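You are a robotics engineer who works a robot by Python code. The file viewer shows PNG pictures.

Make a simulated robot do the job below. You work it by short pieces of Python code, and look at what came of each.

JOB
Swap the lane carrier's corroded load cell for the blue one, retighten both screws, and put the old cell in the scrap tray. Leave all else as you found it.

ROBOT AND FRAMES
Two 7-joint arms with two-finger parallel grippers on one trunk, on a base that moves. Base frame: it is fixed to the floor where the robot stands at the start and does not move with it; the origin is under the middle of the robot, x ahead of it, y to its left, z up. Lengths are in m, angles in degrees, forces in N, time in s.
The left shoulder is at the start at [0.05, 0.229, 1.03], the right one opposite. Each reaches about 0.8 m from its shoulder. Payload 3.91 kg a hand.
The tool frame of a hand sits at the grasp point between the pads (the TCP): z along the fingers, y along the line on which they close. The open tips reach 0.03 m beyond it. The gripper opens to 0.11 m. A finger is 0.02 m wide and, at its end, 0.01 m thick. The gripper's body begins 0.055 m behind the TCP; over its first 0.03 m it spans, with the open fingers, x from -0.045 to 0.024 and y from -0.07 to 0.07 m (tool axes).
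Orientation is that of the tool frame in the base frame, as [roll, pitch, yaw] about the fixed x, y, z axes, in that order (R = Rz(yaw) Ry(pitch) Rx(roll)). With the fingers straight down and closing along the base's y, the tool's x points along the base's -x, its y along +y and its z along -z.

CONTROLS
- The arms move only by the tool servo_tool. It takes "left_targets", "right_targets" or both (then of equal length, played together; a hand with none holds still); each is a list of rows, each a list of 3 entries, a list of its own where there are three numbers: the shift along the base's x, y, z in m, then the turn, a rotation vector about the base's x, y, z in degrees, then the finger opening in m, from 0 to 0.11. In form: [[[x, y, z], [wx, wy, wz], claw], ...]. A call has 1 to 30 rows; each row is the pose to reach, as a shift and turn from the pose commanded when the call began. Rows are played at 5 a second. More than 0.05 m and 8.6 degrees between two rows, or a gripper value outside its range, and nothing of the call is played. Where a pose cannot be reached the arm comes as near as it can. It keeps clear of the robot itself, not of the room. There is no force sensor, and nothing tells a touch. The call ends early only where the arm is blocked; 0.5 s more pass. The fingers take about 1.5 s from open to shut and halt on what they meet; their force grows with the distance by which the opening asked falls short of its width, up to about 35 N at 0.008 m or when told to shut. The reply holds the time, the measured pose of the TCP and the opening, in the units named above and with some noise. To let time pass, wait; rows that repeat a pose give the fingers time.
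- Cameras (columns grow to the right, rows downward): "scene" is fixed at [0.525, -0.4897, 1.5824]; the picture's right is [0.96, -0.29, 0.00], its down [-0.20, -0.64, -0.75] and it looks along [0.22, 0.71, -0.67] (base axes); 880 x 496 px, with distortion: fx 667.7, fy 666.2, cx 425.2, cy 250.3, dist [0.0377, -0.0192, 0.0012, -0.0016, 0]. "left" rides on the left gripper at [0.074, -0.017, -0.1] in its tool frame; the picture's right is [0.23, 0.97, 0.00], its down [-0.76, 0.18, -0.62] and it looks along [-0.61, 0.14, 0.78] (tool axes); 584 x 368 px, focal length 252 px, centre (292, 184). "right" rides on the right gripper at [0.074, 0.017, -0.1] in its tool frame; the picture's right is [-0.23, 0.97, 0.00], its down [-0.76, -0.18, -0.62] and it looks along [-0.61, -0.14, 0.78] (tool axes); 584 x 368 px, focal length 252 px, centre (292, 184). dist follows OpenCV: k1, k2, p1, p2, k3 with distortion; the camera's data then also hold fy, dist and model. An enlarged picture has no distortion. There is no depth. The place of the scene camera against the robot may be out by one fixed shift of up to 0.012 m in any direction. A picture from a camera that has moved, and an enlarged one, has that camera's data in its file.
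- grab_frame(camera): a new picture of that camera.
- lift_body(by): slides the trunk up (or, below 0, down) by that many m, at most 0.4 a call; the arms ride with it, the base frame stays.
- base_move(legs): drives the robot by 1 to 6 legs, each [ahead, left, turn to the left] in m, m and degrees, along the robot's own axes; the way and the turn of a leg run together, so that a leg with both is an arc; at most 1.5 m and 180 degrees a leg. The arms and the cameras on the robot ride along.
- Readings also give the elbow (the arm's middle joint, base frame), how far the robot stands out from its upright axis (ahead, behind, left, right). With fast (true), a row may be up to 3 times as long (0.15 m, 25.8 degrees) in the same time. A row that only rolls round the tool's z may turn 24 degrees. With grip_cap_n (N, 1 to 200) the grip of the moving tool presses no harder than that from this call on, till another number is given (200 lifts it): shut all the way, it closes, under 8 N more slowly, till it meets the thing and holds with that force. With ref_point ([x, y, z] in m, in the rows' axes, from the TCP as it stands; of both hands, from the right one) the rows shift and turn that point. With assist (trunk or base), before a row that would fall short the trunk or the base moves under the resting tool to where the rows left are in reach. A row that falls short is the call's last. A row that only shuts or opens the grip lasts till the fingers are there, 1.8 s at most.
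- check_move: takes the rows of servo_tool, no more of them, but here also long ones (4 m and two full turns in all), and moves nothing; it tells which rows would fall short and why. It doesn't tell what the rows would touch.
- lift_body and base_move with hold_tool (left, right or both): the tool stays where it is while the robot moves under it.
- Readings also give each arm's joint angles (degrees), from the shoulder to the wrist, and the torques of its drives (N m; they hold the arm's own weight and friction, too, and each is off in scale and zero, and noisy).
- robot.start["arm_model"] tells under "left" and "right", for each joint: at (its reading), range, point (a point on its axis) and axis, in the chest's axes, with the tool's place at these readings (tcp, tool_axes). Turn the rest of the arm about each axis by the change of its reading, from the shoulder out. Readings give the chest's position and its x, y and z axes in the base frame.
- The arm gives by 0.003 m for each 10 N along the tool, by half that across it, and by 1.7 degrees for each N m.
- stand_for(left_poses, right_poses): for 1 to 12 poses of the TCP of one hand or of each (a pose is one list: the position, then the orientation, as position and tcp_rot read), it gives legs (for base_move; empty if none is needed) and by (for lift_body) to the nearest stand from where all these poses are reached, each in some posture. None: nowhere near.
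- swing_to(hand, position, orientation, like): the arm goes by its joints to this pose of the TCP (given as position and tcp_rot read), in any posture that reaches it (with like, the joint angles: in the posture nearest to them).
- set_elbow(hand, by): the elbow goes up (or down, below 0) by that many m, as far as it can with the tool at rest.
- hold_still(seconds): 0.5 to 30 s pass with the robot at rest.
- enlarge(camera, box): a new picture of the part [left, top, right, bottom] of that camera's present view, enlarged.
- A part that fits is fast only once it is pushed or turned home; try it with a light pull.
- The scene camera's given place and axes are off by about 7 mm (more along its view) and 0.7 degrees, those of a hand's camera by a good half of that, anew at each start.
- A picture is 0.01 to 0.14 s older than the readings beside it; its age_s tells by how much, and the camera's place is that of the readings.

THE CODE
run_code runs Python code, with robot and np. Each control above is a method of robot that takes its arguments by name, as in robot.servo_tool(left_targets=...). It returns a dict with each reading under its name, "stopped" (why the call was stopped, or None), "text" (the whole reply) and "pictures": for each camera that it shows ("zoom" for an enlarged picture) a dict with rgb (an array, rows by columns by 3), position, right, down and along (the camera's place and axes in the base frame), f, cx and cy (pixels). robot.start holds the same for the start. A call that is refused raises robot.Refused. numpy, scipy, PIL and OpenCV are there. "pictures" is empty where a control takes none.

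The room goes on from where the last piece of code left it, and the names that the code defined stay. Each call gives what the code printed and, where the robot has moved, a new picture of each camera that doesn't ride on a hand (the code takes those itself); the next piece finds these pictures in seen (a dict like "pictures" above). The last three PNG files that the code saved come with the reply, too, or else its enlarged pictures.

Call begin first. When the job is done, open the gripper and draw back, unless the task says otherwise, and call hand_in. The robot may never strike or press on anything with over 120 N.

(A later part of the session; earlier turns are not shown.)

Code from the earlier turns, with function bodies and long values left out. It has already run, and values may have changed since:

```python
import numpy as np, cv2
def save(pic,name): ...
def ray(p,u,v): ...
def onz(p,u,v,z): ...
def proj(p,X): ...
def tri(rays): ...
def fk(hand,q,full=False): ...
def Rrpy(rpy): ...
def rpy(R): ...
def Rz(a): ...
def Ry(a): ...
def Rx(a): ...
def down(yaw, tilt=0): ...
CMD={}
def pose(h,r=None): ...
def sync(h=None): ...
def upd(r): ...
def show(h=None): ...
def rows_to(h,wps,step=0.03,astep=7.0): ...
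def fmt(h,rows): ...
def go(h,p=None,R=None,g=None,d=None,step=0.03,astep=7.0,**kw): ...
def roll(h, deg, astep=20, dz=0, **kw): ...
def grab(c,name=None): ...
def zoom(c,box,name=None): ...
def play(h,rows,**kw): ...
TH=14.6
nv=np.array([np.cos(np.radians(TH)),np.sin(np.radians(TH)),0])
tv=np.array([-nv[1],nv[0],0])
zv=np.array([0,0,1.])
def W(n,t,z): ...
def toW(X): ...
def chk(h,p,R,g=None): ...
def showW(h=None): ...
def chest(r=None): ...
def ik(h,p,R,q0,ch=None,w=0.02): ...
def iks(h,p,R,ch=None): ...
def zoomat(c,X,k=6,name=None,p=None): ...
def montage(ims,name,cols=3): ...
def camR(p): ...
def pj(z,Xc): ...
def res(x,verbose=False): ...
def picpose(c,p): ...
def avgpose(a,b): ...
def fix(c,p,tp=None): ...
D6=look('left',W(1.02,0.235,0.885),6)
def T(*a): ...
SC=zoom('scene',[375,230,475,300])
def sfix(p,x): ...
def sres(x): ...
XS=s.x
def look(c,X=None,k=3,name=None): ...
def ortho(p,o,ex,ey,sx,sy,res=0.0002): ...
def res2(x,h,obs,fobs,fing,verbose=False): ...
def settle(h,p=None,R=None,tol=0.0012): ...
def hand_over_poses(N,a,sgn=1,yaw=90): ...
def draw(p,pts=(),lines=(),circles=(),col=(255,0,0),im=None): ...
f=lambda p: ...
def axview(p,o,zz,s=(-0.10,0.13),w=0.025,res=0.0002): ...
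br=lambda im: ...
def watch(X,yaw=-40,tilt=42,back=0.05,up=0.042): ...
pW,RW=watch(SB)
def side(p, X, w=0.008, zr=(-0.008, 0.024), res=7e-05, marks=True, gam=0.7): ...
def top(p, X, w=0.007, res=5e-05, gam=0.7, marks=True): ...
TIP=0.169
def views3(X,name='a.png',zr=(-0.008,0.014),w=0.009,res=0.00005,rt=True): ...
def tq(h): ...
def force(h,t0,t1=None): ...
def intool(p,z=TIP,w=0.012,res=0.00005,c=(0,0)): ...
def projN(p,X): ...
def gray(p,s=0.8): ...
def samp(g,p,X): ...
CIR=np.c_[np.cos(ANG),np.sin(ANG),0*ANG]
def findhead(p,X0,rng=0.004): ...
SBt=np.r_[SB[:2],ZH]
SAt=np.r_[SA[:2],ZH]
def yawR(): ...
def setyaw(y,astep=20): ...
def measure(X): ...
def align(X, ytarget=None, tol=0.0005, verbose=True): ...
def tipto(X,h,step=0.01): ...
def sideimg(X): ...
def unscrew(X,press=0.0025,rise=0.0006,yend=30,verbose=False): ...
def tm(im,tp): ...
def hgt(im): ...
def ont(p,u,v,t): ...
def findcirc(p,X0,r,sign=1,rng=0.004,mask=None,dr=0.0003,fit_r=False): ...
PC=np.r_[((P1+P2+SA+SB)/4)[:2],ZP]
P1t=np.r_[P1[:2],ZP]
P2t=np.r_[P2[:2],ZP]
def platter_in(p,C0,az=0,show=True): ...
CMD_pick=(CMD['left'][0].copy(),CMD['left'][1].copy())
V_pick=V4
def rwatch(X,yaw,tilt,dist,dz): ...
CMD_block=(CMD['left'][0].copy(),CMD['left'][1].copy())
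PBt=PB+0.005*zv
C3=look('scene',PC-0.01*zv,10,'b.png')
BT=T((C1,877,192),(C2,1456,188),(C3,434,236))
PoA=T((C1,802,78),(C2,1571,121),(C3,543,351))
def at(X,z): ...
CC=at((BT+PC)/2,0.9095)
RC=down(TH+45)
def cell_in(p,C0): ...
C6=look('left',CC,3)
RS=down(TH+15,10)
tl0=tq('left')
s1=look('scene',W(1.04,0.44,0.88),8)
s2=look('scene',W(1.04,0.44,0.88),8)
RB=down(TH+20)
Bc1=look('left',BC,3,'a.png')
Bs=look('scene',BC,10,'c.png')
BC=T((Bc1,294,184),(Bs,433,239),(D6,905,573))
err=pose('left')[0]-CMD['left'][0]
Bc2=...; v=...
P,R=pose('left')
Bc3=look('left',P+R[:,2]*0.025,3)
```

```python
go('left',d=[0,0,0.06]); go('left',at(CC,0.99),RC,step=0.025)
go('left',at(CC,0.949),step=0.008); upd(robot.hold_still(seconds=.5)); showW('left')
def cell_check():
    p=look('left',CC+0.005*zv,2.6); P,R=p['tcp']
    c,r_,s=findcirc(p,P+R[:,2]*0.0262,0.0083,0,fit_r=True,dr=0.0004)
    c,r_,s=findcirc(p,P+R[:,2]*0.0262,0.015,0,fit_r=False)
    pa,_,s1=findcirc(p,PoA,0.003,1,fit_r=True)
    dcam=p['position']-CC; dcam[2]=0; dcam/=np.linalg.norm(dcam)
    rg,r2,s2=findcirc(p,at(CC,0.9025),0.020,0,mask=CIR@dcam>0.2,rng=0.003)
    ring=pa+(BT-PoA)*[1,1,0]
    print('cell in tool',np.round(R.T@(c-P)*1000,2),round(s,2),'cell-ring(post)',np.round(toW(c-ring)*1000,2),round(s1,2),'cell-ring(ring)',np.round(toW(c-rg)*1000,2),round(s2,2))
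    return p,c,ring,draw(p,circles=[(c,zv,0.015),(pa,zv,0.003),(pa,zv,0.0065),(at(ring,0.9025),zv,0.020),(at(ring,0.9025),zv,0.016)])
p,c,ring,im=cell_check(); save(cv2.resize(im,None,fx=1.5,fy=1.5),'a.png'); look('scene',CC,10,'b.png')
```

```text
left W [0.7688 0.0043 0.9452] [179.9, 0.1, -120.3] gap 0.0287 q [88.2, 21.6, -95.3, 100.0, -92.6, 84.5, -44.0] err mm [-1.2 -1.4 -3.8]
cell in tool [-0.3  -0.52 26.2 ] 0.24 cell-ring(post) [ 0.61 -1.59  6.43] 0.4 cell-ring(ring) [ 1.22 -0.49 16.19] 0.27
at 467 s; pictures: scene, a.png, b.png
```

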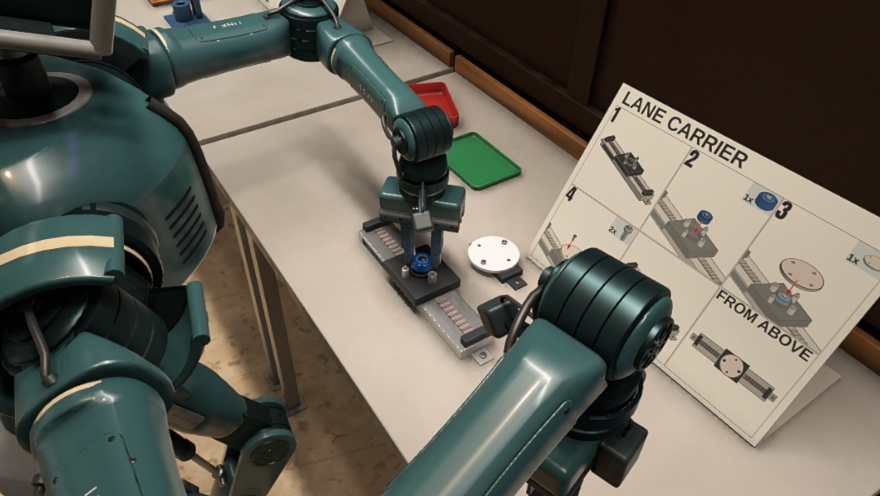

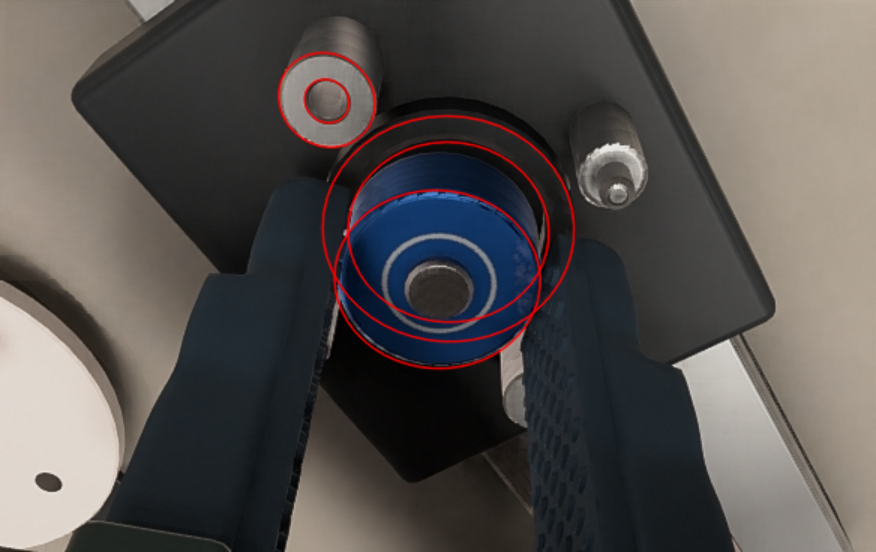

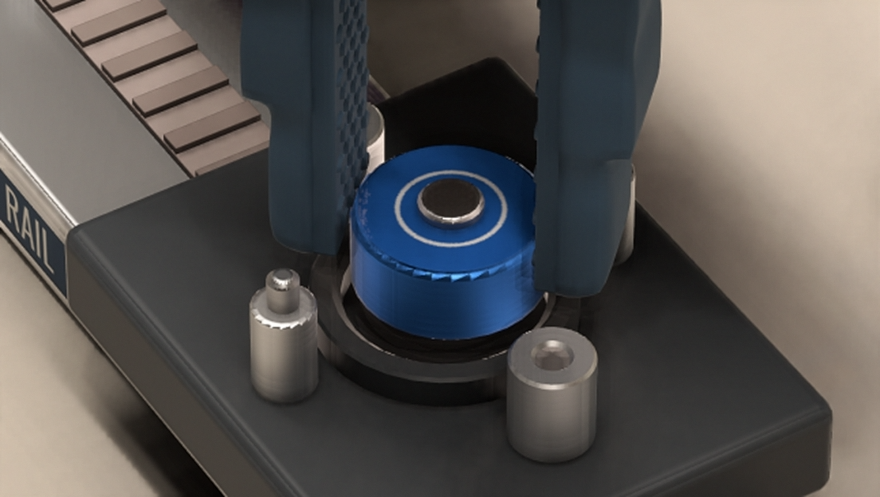

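```python
go('left',d=W(-0.0005,0.0009,-0.001)); p,c,ring,im=cell_check(); tl0=tq('left'); showW('left')
allims=[look('scene',CC,12)['rgb'][30:480,180:700]]
for i in range(3):
    go('left',d=[0,0,-0.003]); showW('left'); print(force('left',tl0)); p,c,ring,im=cell_check()
    allims.append(look('scene',CC,12)['rgb'][30:480,180:700])
montage(allims,'b.png',2); save(im,'a.png')
```

```text
cell in tool [-0.04 -0.39 26.2 ] 0.24 cell-ring(post) [-0.52 -0.53  7.12] 0.4 cell-ring(ring) [-0.09  0.66 16.89] 0.26
left W [0.77   0.005  0.9458] [179.9, 0.1, -120.3] gap 0.0287 q [88.2, 21.8, -95.4, 100.4, -92.7, 84.5, -43.8] err mm [ 0.5 -1.7 -2.2]
left W [0.7692 0.0052 0.9427] [179.9, 0.1, -120.2] gap 0.0287 q [87.9, 21.8, -95.5, 100.3, -93.0, 84.3, -43.9] err mm [-0.3 -1.5 -2.3]
[ 0.749  -1.965  -2.0811]
cell in tool [-0.24 -0.41 26.2 ] 0.24 cell-ring(post) [-0.42 -0.23  4.35] 0.4 cell-ring(ring) [ 1.26  2.13 14.11] 0.27
left W [0.7689 0.0065 0.9399] [180.0, 0.1, -120.3] gap 0.0287 q [87.7, 21.8, -95.7, 100.4, -93.4, 84.0, -43.7] err mm [-0.6 -0.2 -2.1]
[-1.1726  1.3687 -0.6499]
cell in tool [-0.09 -0.55 26.2 ] 0.24 cell-ring(post) [-0.62 -0.35  1.38] 0.4 cell-ring(ring) [ 0.03  0.62 11.15] 0.26
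left W [0.7701 0.0064 0.9372] [179.9, 0.0, -120.3] gap 0.0287 q [87.3, 21.9, -95.9, 100.2, -93.6, 83.7, -44.0] err mm [ 0.6 -0.3 -1.8]
[ 0.4369  1.2234 -3.0263]
cell in tool [ 0.11 -0.29 26.2 ] 0.25 cell-ring(post) [-0.58 -0.07 -1.94] 0.4 cell-ring(ring) [1.16 2.19 7.83] 0.26
at 470 s; pictures: scene, b.png, a.png
```

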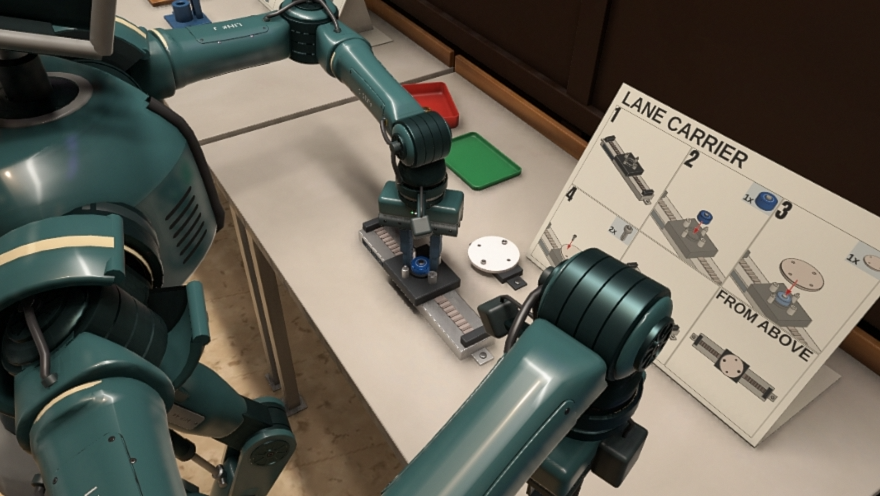

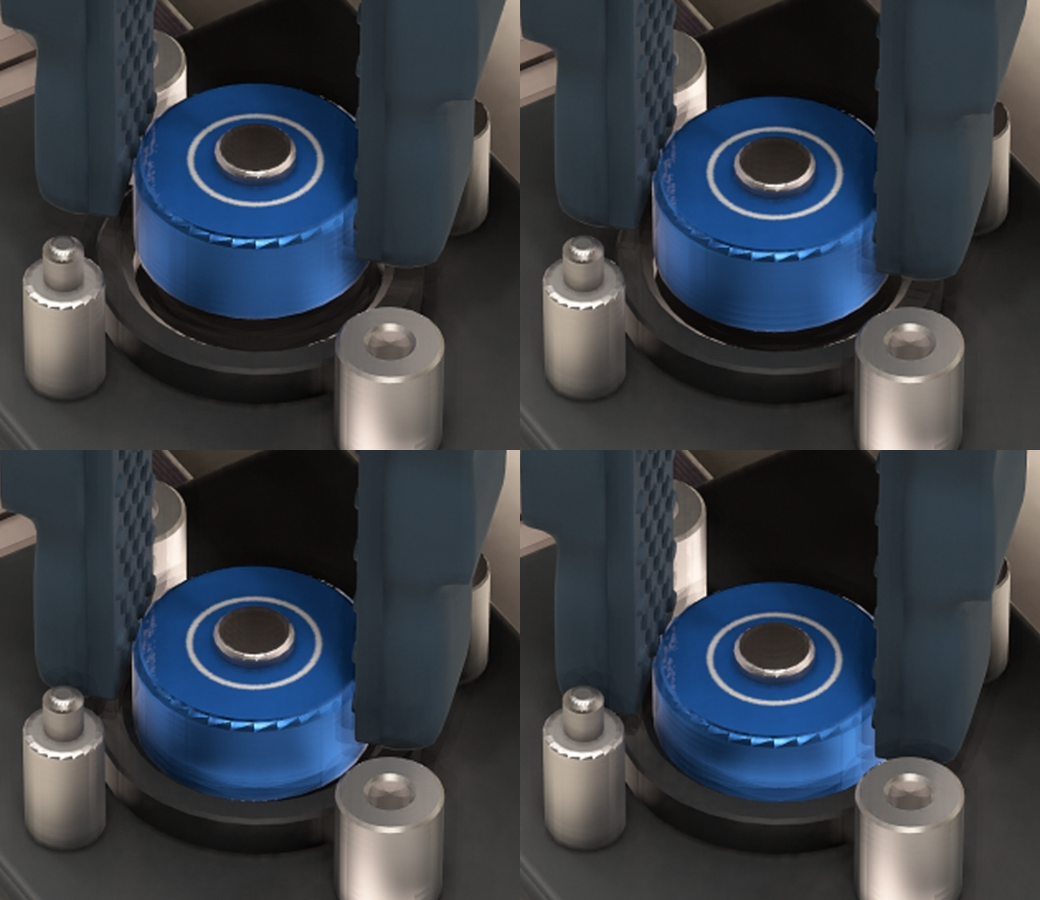

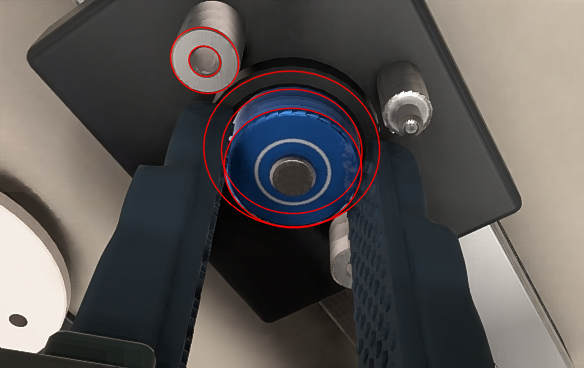

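```python
go('left',d=[0,0,-0.002]); showW('left'); print(force('left',tl0))
s1=look('scene',CC,12)
go('left',g=0.042); upd(robot.hold_still(seconds=.5)); go('left',d=[0,0,0.045],step=0.008)
s2=look('scene',CC,12); C8=look('left',CC,3.5)
Bo=onz(C3,434,236,0.9111)
f=lambda p:draw(p,circles=[(Bo,zv,0.0045)])[30:480,180:700]
montage([f(s1),f(s2),draw(C8,circles=[(BT,zv,0.0045)])],'a.png',3)
```

```text
left W [0.7701 0.0065 0.9371] [180.0, 0.0, -120.3] gap 0.0287 q [87.3, 21.9, -95.9, 100.2, -93.7, 83.6, -44.0] err mm [ 0.6 -0.2  0.1]
[ 2.236   1.1058 -6.7164]
at 473 s; pictures: scene, a.png
```

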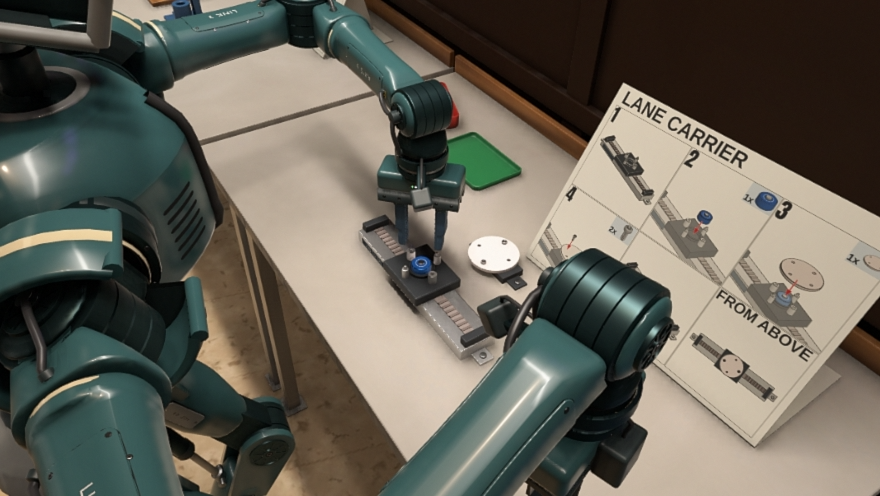

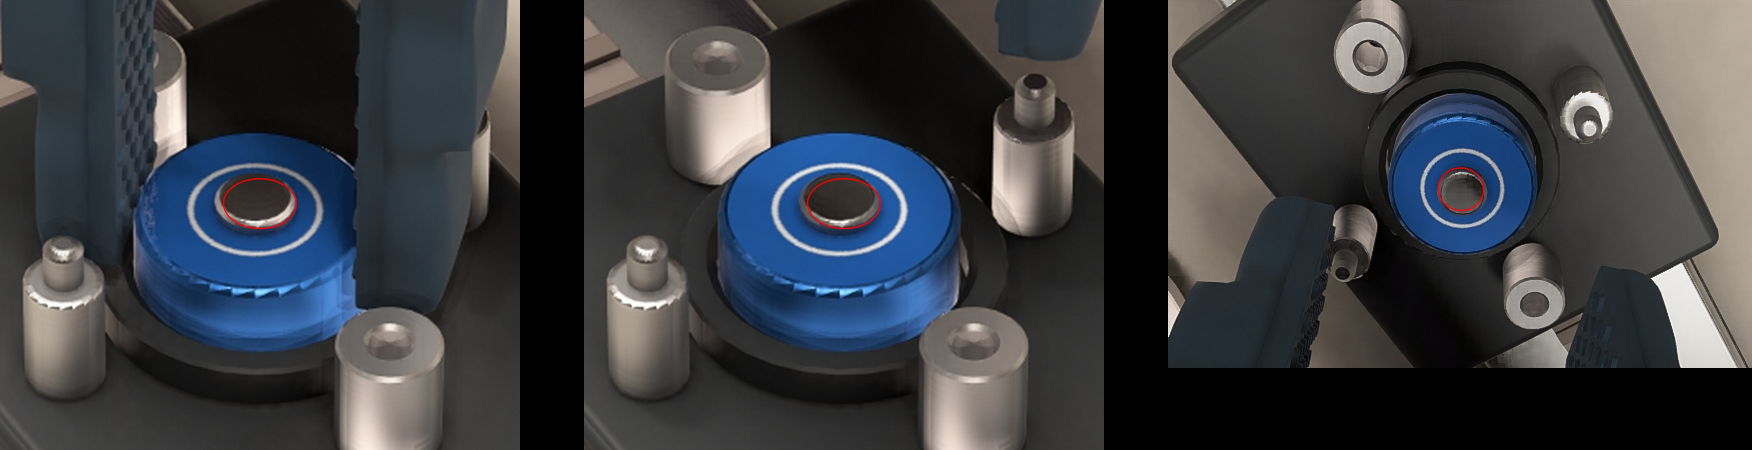

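```python
go('left',d=[0,0,0.02],g=0.096); go('left',W(0.83,0.02,1.0),down(TH-10),astep=8)
go('left',at(CMD_block[0],0.97),CMD_block[1],step=0.015); go('left',at(CMD_block[0],0.92),step=0.01); upd(robot.hold_still(seconds=.5)); showW('left')
V8=look('left',PBt,2.2); a,b,c=platter_in(V8,PBt,-70)
go('left',at(CMD_block[0],0.8985),step=0.005); upd(robot.hold_still(seconds=.5)); showW('left')
V9=look('left',PBt,2.0); a,b,c=platter_in(V9,PBt,-70)
montage([V8,V9],'a.png',2)
```

```text
left W [ 0.9    -0.0063  0.9178] [-179.8, 0.0, 144.9] gap 0.0959 q [83.7, 12.7, -93.8, 64.6, -93.1, 82.7, -165.2] err mm [ 1.  -3.3 -2.2]
holes mid in tool [ 1.75  0.99 41.74] rim [ 1.81  1.09 41.74] dist 56.16 az -69.62 [0.3  0.3  0.27]
left W [ 0.9006 -0.0039  0.897 ] [-179.8, 0.0, 144.9] gap 0.0959 q [81.7, 12.4, -94.7, 63.3, -94.2, 80.6, -165.9] err mm [ 1.6 -0.9 -1.5]
holes mid in tool [ 0.9  -0.65 19.84] rim [ 1.11 -0.46 19.84] dist 56.25 az -69.63 [0.3  0.3  0.25]
at 481 s; pictures: scene, a.png
```

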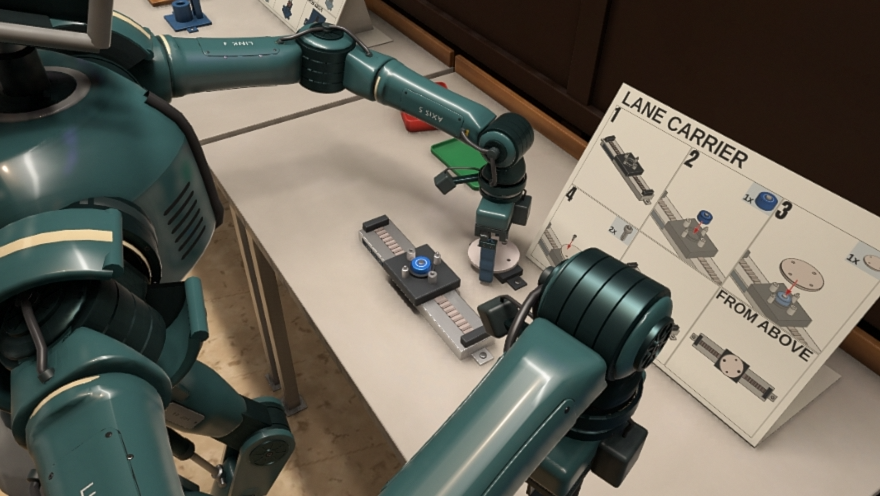

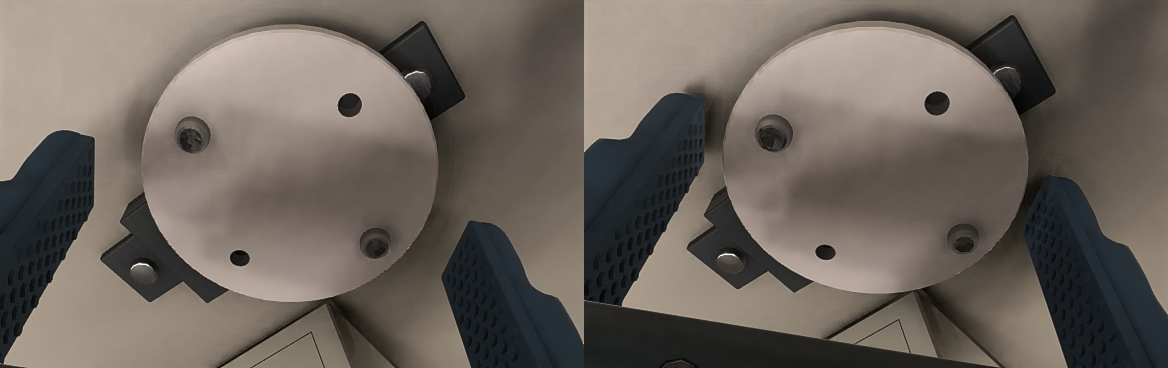

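```python
go('left',d=CMD['left'][1]@np.array([0.0007,-0.0004,-0.0005]))
go('left',g=0.0,grip_cap_n=28); upd(robot.hold_still(seconds=1)); showW('left')
V9=look('left',PBt,2.0); a,b,c=platter_in(V9,PBt,-70)
go('left',d=[0,0,0.02],step=0.004); go('left',at(CMD['left'][0],0.985),down(TH-38),step=0.012,astep=4)
go('left',at(CMD_pick[0],0.985),CMD_pick[1],step=0.012,astep=4)
go('left',at(CMD_pick[0],0.9545),step=0.006); upd(robot.hold_still(seconds=.5)); showW('left')
P,R=pose('left'); C=P+R@np.array([0,0,0.0206]); V10=look('left',C,2.0); a,b,c=platter_in(V10,C,0)
montage([V10,V_pick],'a.png',2); S10=look('scene',PC,9,'b.png'); print(toW(CMD_pick[0]))
```

```text
left W [ 0.8982 -0.0034  0.8973] [-179.8, 0.0, 144.9] gap 0.0803 q [81.8, 12.6, -94.6, 63.7, -94.2, 80.7, -165.7] err mm [-0.  -0.7 -1.7]
holes mid in tool [-0.13 -0.4  20.79] rim [ 0.12 -0.22 20.79] dist 56.25 az -69.63 [0.3  0.3  0.24]
left W [0.7671 0.0053 0.9525] [179.8, 0.1, -145.5] gap 0.0803 q [87.2, 21.7, -94.1, 100.5, -93.7, 85.6, -68.9] err mm [-0.9  0.2 -2. ]
holes mid in tool [ 0.19  0.15 20.02] rim [ 0.36 -0.2  20.02] dist 56.12 az 0.6 [0.3  0.21 0.29]
[0.768  0.0051 0.9415]
at 492 s; pictures: scene, a.png, b.png
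```

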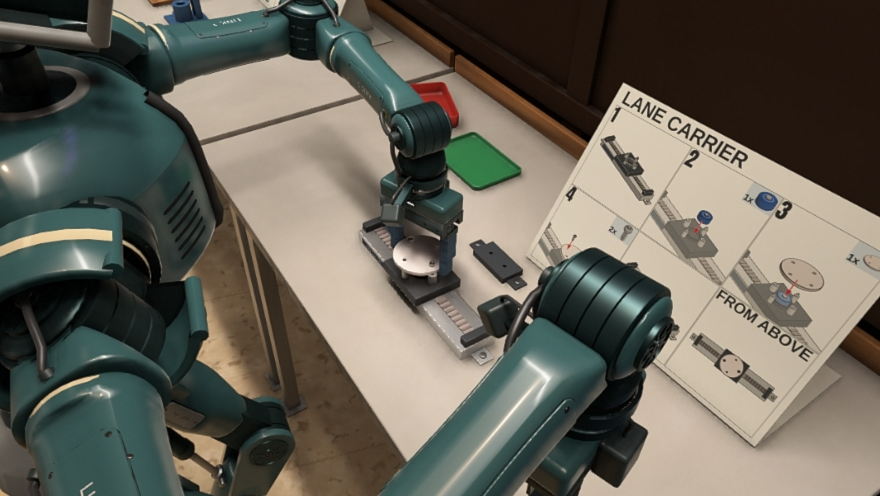

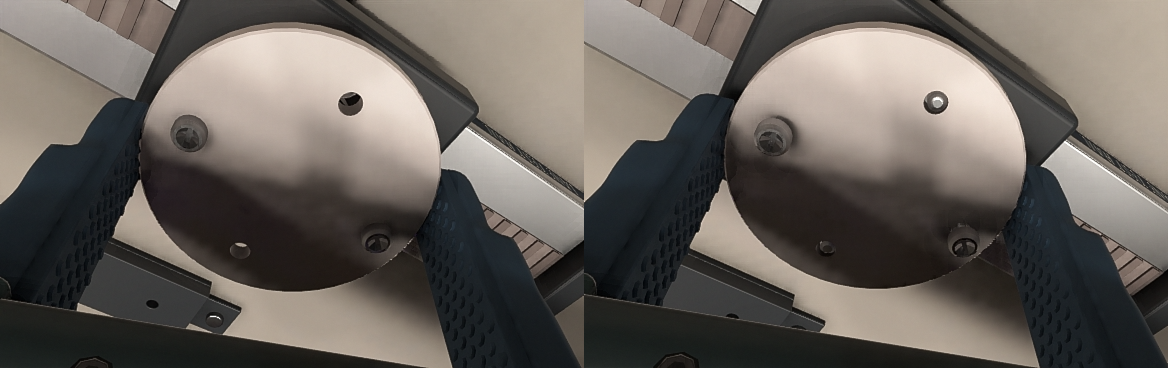

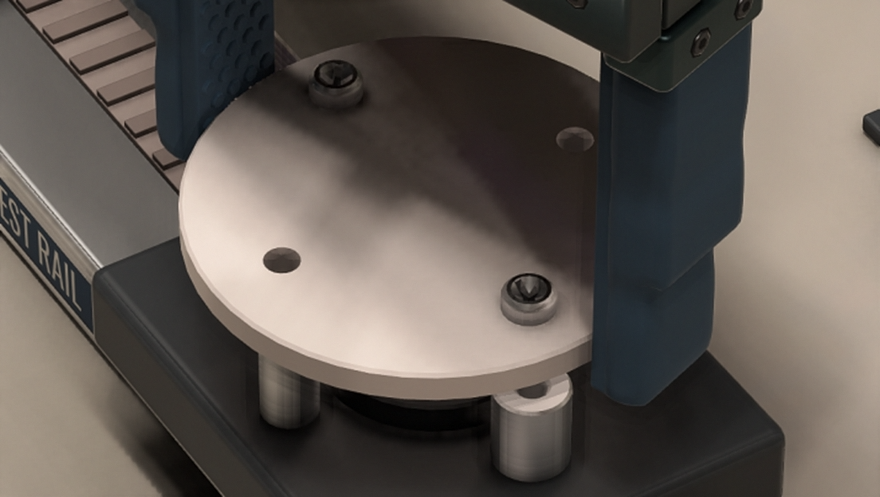

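```python
SCf=sfix(SC,XS)
s1r=findcirc(SCf,P1t,0.0028,0)[0]; s2r=findcirc(SCf,P2t,0.0028,0)[0]; print('ref scene',toW(s1r-P1t)*1000,toW(s2r-P2t)*1000)
ar,br_,cr=platter_in(V_pick,PC,0)
Kc=onz(V_pick,1076-584,127,0.896); print('corner',toW(Kc))
def plat_off(name=None):
    P,R=pose('left'); C=P+R@np.array([0,0,0.0206]); v=look('left',C,2.0); P,R=v['tcp']; C=P+R@np.array([0,0,0.0206])
    a,b,c=platter_in(v,C,0,show=False)
    t1=ortho(V_pick,Kc,-tv,nv,(-0.006,0.012),(-0.005,0.008),0.0001); t2=ortho(v,Kc,-tv,nv,(-0.011,0.017),(-0.010,0.013),0.0001)
    l,m=tm(t2,t1); sh=(-tv*(l[0]-50)-nv*(l[1]-50))*0.0001
    eL=(a-ar)-sh
    s=look('scene',PC,9); h1,_,q1=findcirc(s,at(P1t,C[2]),0.0028,0); h2,_,q2=findcirc(s,at(P2t,C[2]),0.0028,0)
    eS=h1-s1r
    # joint solve with an unknown height error
    dl=(C-v['position']); dl=dl/dl[2]; dl=(a-v['position'])/(a-v['position'])[2]-(Kc-v['position'])/(Kc-v['position'])[2]*1
    dk=(Kc-v['position'])/(Kc-v['position'])[2]; ds=(h1-s['position'])/(h1-s['position'])[2]
    A=np.array([[1,0,dk[0]],[0,1,dk[1]],[1,0,-ds[0]],[0,1,-ds[1]]]); A[:2,2]*=-1
    sol,rs_,_,_=np.linalg.lstsq(A,np.r_[eL[:2],eS[:2]],rcond=None)
    print('left',np.round(toW(eL)*1000,2),round(m,2),'scene',np.round(toW(eS)*1000,2),np.round(toW(h2-s2r)*1000,2),'joint',np.round(toW(sol)*1000,2),'res',np.round((A@sol-np.r_[eL[:2],eS[:2]])*1000,2),'az',round(np.degrees(np.arctan2((b-a)@tv,(b-a)@nv)),2))
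    return sol,v,s,(t1,t2)
sol,v,s,tt=plat_off(); montage(list(tt),'a.png',2)
```

```text
ref scene [-0.471  -0.5387  0.    ] [-0.3601 -0.1129  0.    ]
holes mid in tool [-0.88 -0.03 20.62] rim [-0.42 -0.32 20.62] dist 56.47 az 0.67 [0.3  0.2  0.29]
corner [0.7316 0.0524 0.896 ]
left [-1.43  0.22 12.12] 0.98 scene [-1.23  0.36 12.12] [-0.53  0.84 12.12] joint [-1.49 -0.05  0.46] res [ 0.02 -0.01 -0.02  0.01] az 0.62
at 492 s; pictures: a.png
```

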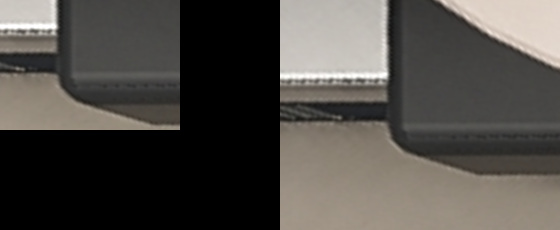

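```python
go('left',d=W(0.0012,0,-0.001),R=Rz(-0.5)@CMD['left'][1]); upd(robot.hold_still(seconds=.5)); sol,v,s,tt=plat_off()
if np.linalg.norm(sol[:2])>0.0004: go('left',d=[-0.7*sol[0],-0.7*sol[1],0]); sol,v,s,tt=plat_off()
tl0=tq('left'); allims=[]
for i in range(2):
    go('left',d=[0,0,-0.0025]); showW('left'); print(force('left',tl0)); sol,v,s,tt=plat_off(); allims+=[v['rgb'],s['rgb'][40:460,160:744]]
montage(allims,'a.png',2)
```

```text
left [-0.56 -0.26 10.85] 0.98 scene [-0.27 -0.09 10.85] [ 0.47  0.37 10.85] joint [-0.64 -0.64  0.62] res [ 0.04 -0.02 -0.04  0.02] az 0.56
left [ 0.   -1.41 11.97] 0.97 scene [-0.18 -1.48 11.97] [ 0.5  -0.96 11.97] joint [ 0.03 -1.19 -0.34] res [-0.03  0.02  0.03 -0.02] az 0.56
left W [0.7695 0.0035 0.9509] [179.8, 0.1, -145.5] gap 0.0803 q [86.9, 21.4, -94.3, 99.9, -93.9, 85.4, -69.2] err mm [-0.1 -2.  -0.1]
[ 0.1131 -0.5031 -1.032 ]
left [ 0.15 -1.61 10.61] 0.97 scene [ 0.12 -1.6  10.61] [ 0.76 -1.19 10.61] joint [ 0.14 -1.58 -0.03] res [-0.01  0.01  0.01 -0.01] az 0.53
left W [0.7679 0.0043 0.9467] [179.8, 0.1, -145.5] gap 0.0803 q [86.7, 21.5, -94.5, 100.1, -94.2, 85.2, -69.1] err mm [-1.7 -1.3 -1.8]
[0.4202 1.2442 0.0109]
left [-0.44 -0.63  6.99] 0.99 scene [-0.42 -0.35  6.99] [ 0.3  -0.58  6.99] joint [-0.59 -0.83  0.45] res [-0.08  0.05  0.08 -0.05] az 0.7
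at 494 s; pictures: scene, a.png
```

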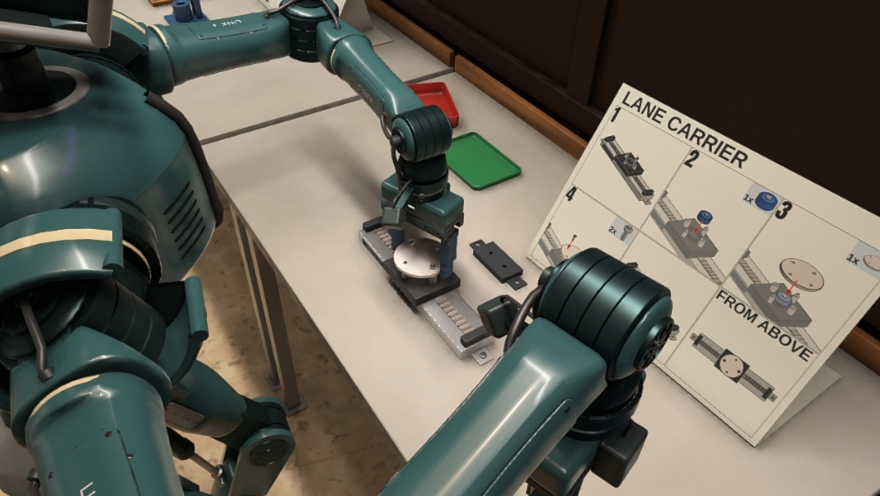

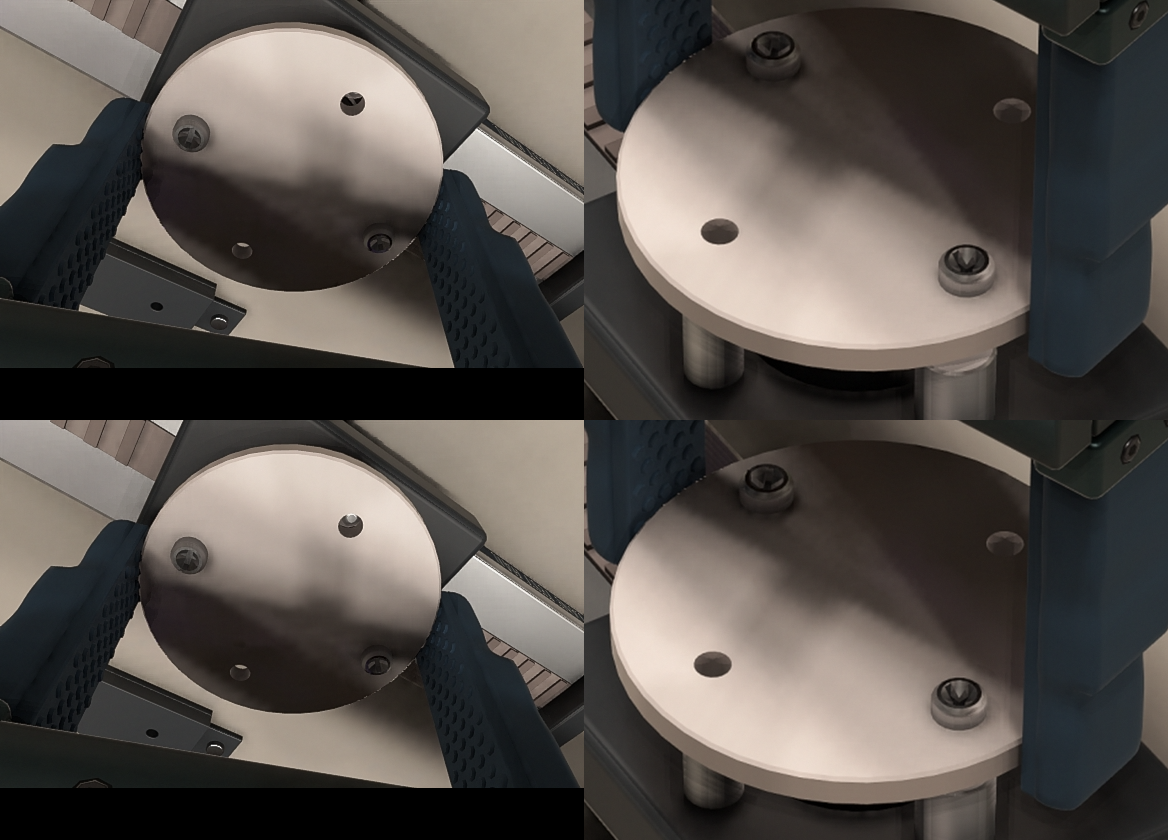

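```python
allims=[]
for i in range(3):
    go('left',d=W(0.0001,0.0004,-0.002) if i==0 else [0,0,-0.002]); showW('left'); F=force('left',tl0); print(F); sol,v,s,tt=plat_off(); allims+=[v['rgb'],s['rgb'][60:428,160:744]]
    if F[2]<-7: break
montage(allims,'a.png',2)
```

```text
left W [0.7688 0.0053 0.9442] [179.9, 0.1, -145.5] gap 0.0803 q [86.5, 21.8, -94.7, 100.3, -94.5, 84.9, -69.1] err mm [-1.  -0.7 -2.3]
[-0.5149  2.0162  0.7598]
left [-0.24  0.83  4.77] 0.99 scene [-0.64  0.87  4.77] [0.03 1.23 4.77] joint [-0.25  1.24 -0.52] res [-0.14  0.08  0.14 -0.08] az -0.43
left W [0.7693 0.0057 0.9421] [179.9, 0.1, -145.5] gap 0.0803 q [86.3, 21.6, -94.8, 99.9, -94.7, 84.7, -69.3] err mm [-0.4 -0.3 -2.4]
[-0.6048  2.4662  1.864 ]
left [0.61 0.34 2.57] 0.99 scene [0.35 0.57 2.57] [ 0.9  -0.03  2.57] joint [ 0.5   0.5  -0.06] res [-0.14  0.09  0.14 -0.09] az -0.34
left W [0.7688 0.0059 0.9386] [179.9, 0.2, -145.5] gap 0.0803 q [86.1, 21.7, -95.0, 100.1, -95.0, 84.5, -69.2] err mm [-0.9 -0.1 -3.9]
[ 0.1408  1.2582 -0.2953]
left [-0.24  1.14 -0.29] 0.99 scene [ 0.12  1.25 -0.29] [ 0.44  1.04 -0.29] joint [-0.33  0.64  0.73] res [ 0.07 -0.04 -0.07  0.04] az 0.14
at 496 s; pictures: scene, a.png
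```

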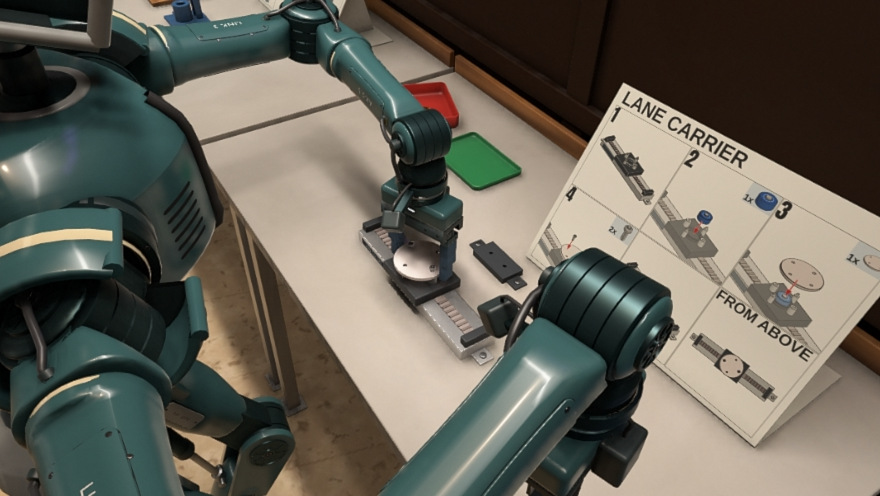

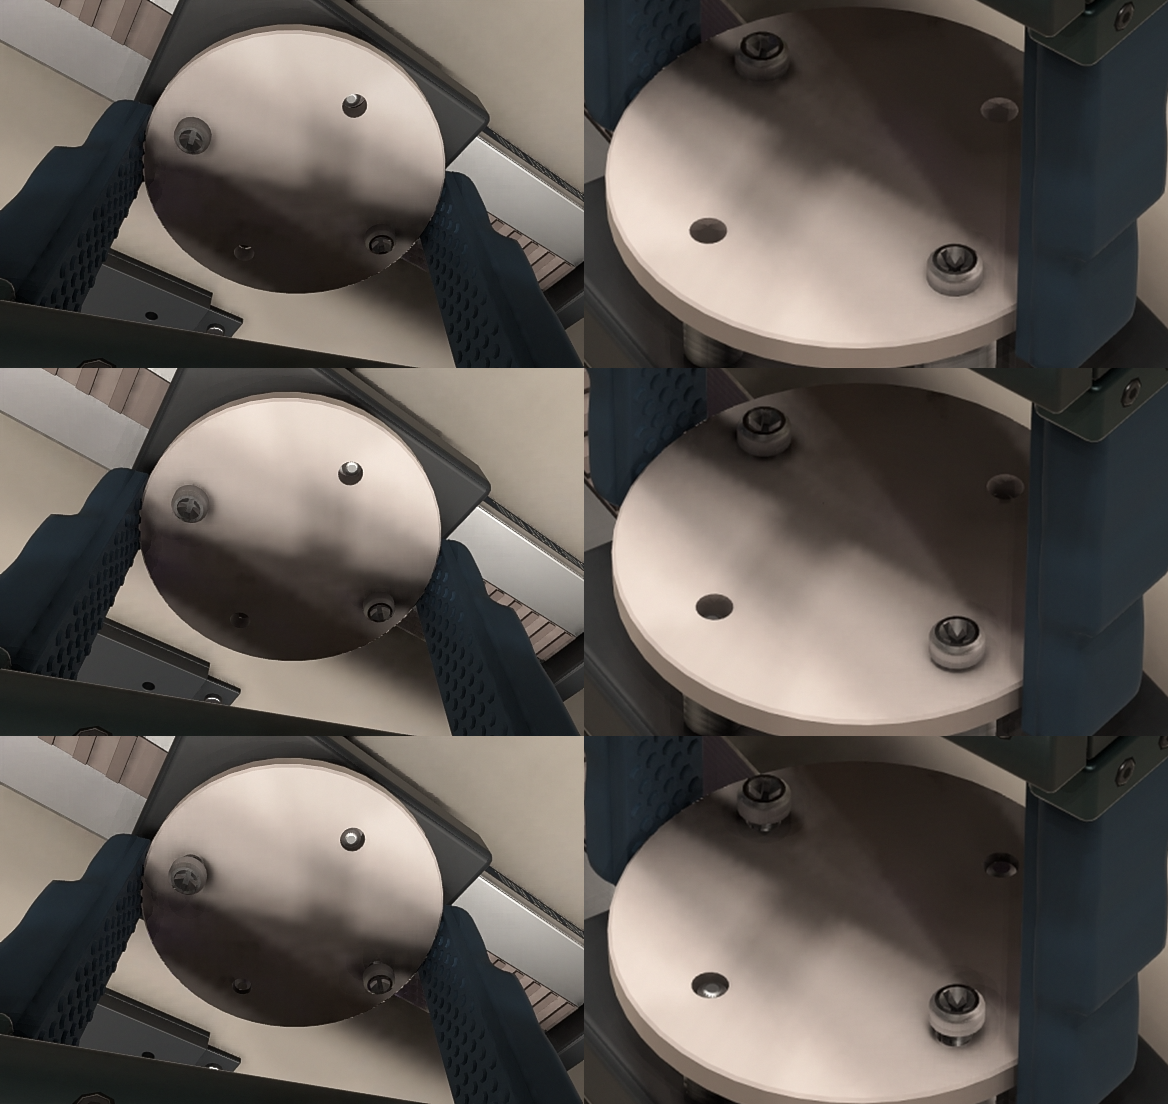

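```python
go('left',d=W(0,-0.0003,-0.0018)); showW('left'); print(force('left',tl0)); sol,v,s,tt=plat_off()
go('left',g=0.096,grip_cap_n=200); upd(robot.hold_still(seconds=.5)); go('left',d=[0,0,0.06],step=0.01)
V11=look('left',PC,2.6); platter_in(V11,PC,0)
S11=sfix(zoom('scene',[375,230,475,300]),XS); save(S11,'b.png')
print(toW(findcirc(S11,P1t,0.0028,0)[0]-s1r)*1000,toW(findcirc(S11,P2t,0.0028,0)[0]-s2r)*1000)
save(V11,'a.png')
```

```text
left W [0.7688 0.0059 0.9383] [180.0, 0.1, -145.7] gap 0.0803 q [86.0, 21.8, -95.0, 100.1, -95.0, 84.4, -69.2] err mm [-0.9  0.2 -2.4]
[-0.3573  0.9173 -3.8297]
left [-0.27  1.12 -0.59] 0.99 scene [ 0.01  0.99 -0.59] [ 0.24  0.76 -0.59] joint [-0.22  0.86  0.25] res [ 0.12 -0.08 -0.12  0.08] az 0.33
holes mid in tool [-0.42  1.43 79.84] rim [ 0.22  1.48 79.83] dist 56.64 az -0.08 [0.29 0.27 0.28]
[-0.2508  0.148   0.    ] [0.2186 0.5218 0.    ]
at 499 s; pictures: scene, b.png, a.png
```

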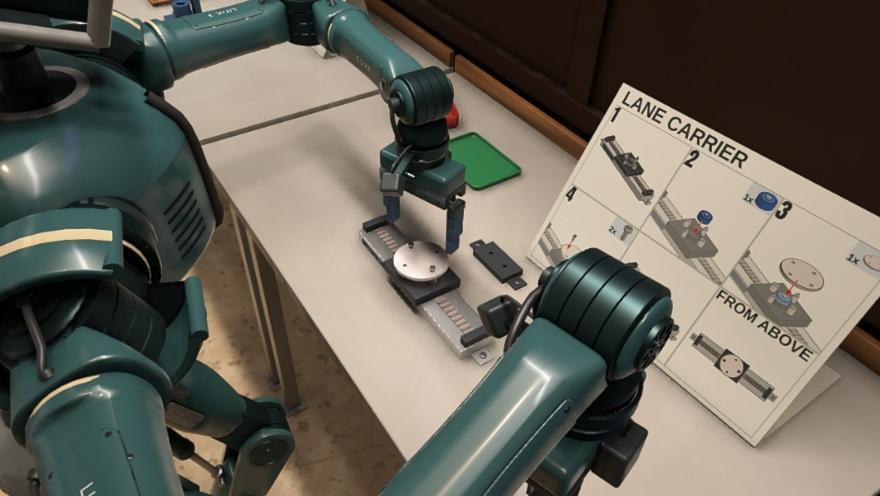

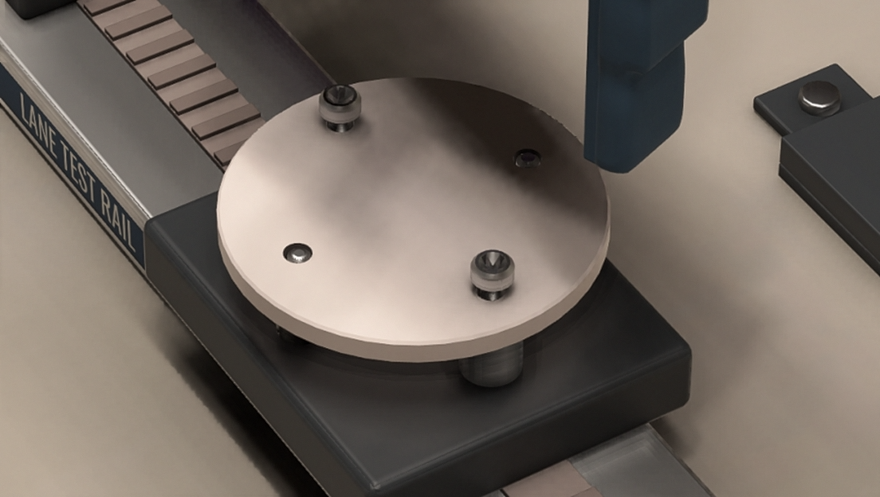

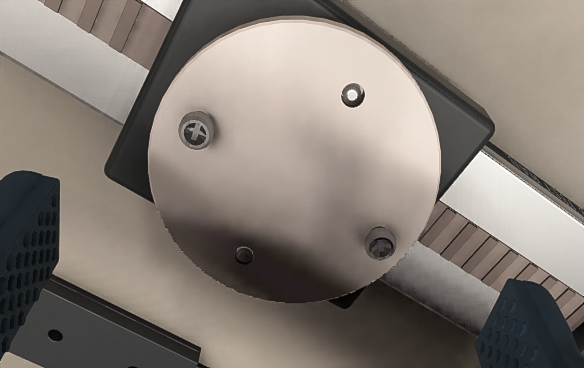

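```python
go('left',W(0.76,0.10,1.05))
upd(robot.lift_body(by=0.04)); r=upd(robot.base_move(legs=[[0,0,12.2],[-0.06,0.01,0]])); sync(); print(r['stopped'],r['robot x, y, heading'],toW(chest()[0])); showW()
go('left',W(0.66,0.22,1.03),down(TH-40,30),g=0.11); go('left',pW+W(-0.04,0.04,0.03),RW); go('left',pW,RW,step=0.015); showW('left')
go('right',W(0.72,-0.2,1.17),down(TH-20)); go('right',SBt+zv*(TIP+0.05),down(TH-10)); showW('right')
SREF=SBt; SB4=SBt+0.004*zv; SA4=SAt+0.004*zv
tipto(SB4,0.014); upd(robot.hold_still(seconds=.5))
e,s,a,m,b,C=measure(SB4); print(toW(e)*1000,s,a,m)
i0=sideimg(SBt); print(hgt(i0))
montage([i0,sideimg(SAt),intool(b)],'a.png',3)
```

```text
None [0.2613, 0.1423, 14.8] [0.2876 0.0685 1.2184]
left W [0.6838 0.1952 1.0864] [180.0, 0.2, -133.2] gap 0.0963 q [97.2, 39.4, -87.6, 114.3, -82.2, 94.0, -72.7] err mm [0. 0. 0.]
right W [ 0.6603 -0.3604  1.1518] [179.7, 0.0, 135.0] gap 0.0289 q [114.4, 82.2, -94.0, 106.3, -80.9, 108.1, -94.9] err mm [0. 0. 0.]
left W [0.7314 0.0654 0.9632] [-179.8, 41.8, 154.5] gap 0.11 q [74.8, 31.8, -95.4, 117.7, -142.9, 58.3, -120.9] err mm [-0.  -2.  -1.3]
right W [0.7715 0.0356 1.1406] [-179.8, 0.2, -175.4] gap 0.0289 q [106.3, 16.1, -91.9, 81.1, -75.2, 95.1, -104.4] err mm [ 1.7  0.3 -1. ]
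[ 3.1969 -1.1165 15.6935] 1.0010980700383545 -41.35177129902085 0.239761284410019
(array([0.07, 1.96]), 0.77, 0.87)
at 515 s; pictures: scene, a.png
```

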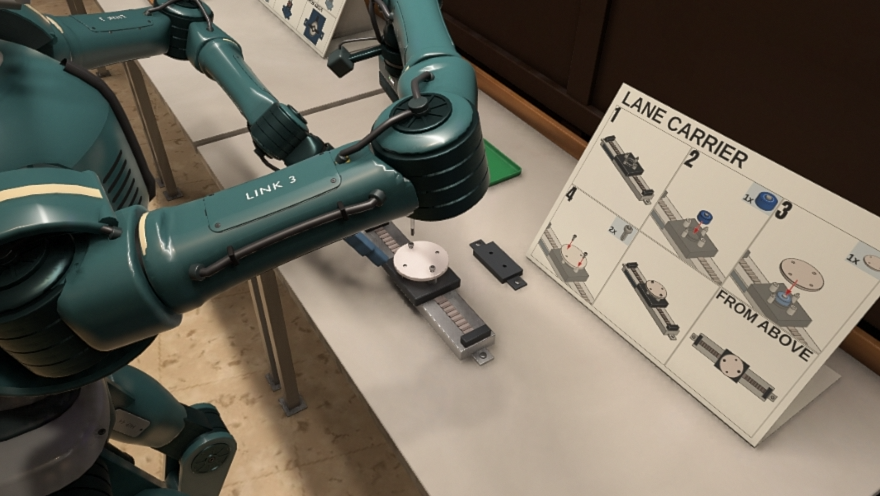

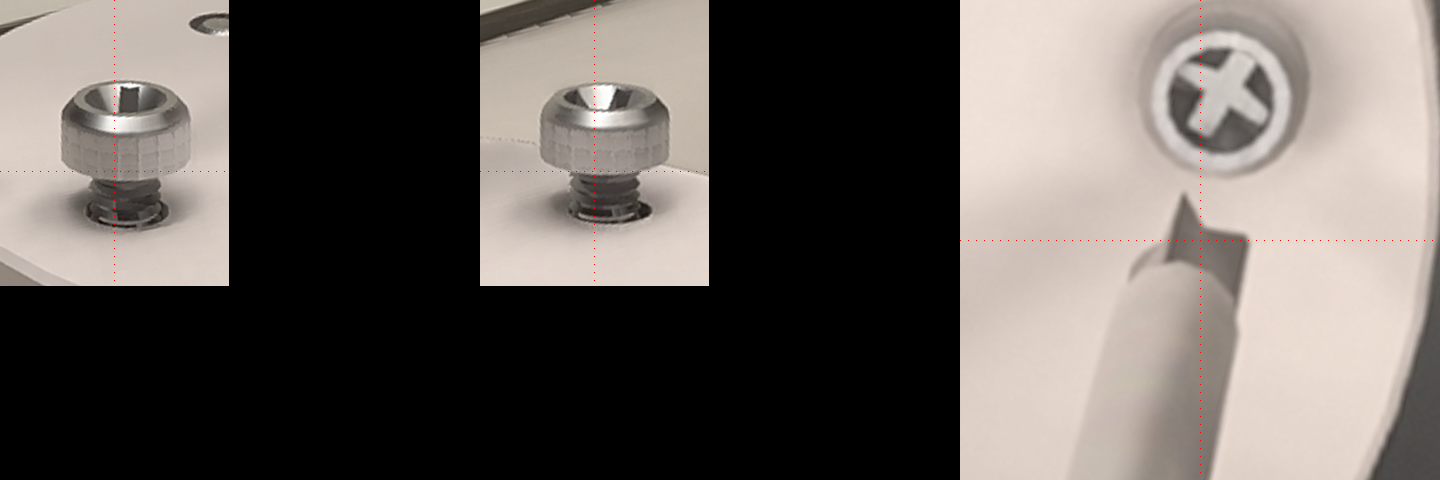

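```python
setyaw(-5+0); e,a,b=align(SB4,-45)
allims=[]
for i in range(2):
    if i: roll('right',180); e,a,b=align(SB4,None)
    e,s,a,m,b,C=measure(SB4); print('det',toW(e)*1000,yawR(),pose('right')[0][2])
    ims,_=views3(SB4,None,zr=(-0.006,0.022),rt=False); allims+=ims
montage(allims,'a.png',4)
```

```text
align [ 1.64 -0.02 15.32] score 0.99 cross -41.5 0.24 yaw -5.0
   align [ 2.19 -0.17 14.85] score 0.86 cross -41.6 0.24 yaw 37.5
   align [ 0.01  0.06 15.19] score 0.79 cross -41.9 0.2 yaw 37.5
det [ 0.0121  0.0644 15.1891] 37.508090541895896 1.1102
   align [-2.6   0.91 14.09] score 0.83 cross -40.4 0.25 yaw -142.5
   align [-0.57 -0.2  13.26] score 0.74 cross -41.3 0.26 yaw -142.5
   align [ 1.17  0.08 13.26] score 0.65 cross -40.3 0.23 yaw -142.5
   align [-0.14 -0.25 14.89] score 0.77 cross -41.7 0.26 yaw -142.5
det [-0.1367 -0.2457 14.8889] -142.4919094581041 1.1101
at 522 s; pictures: scene, a.png
```

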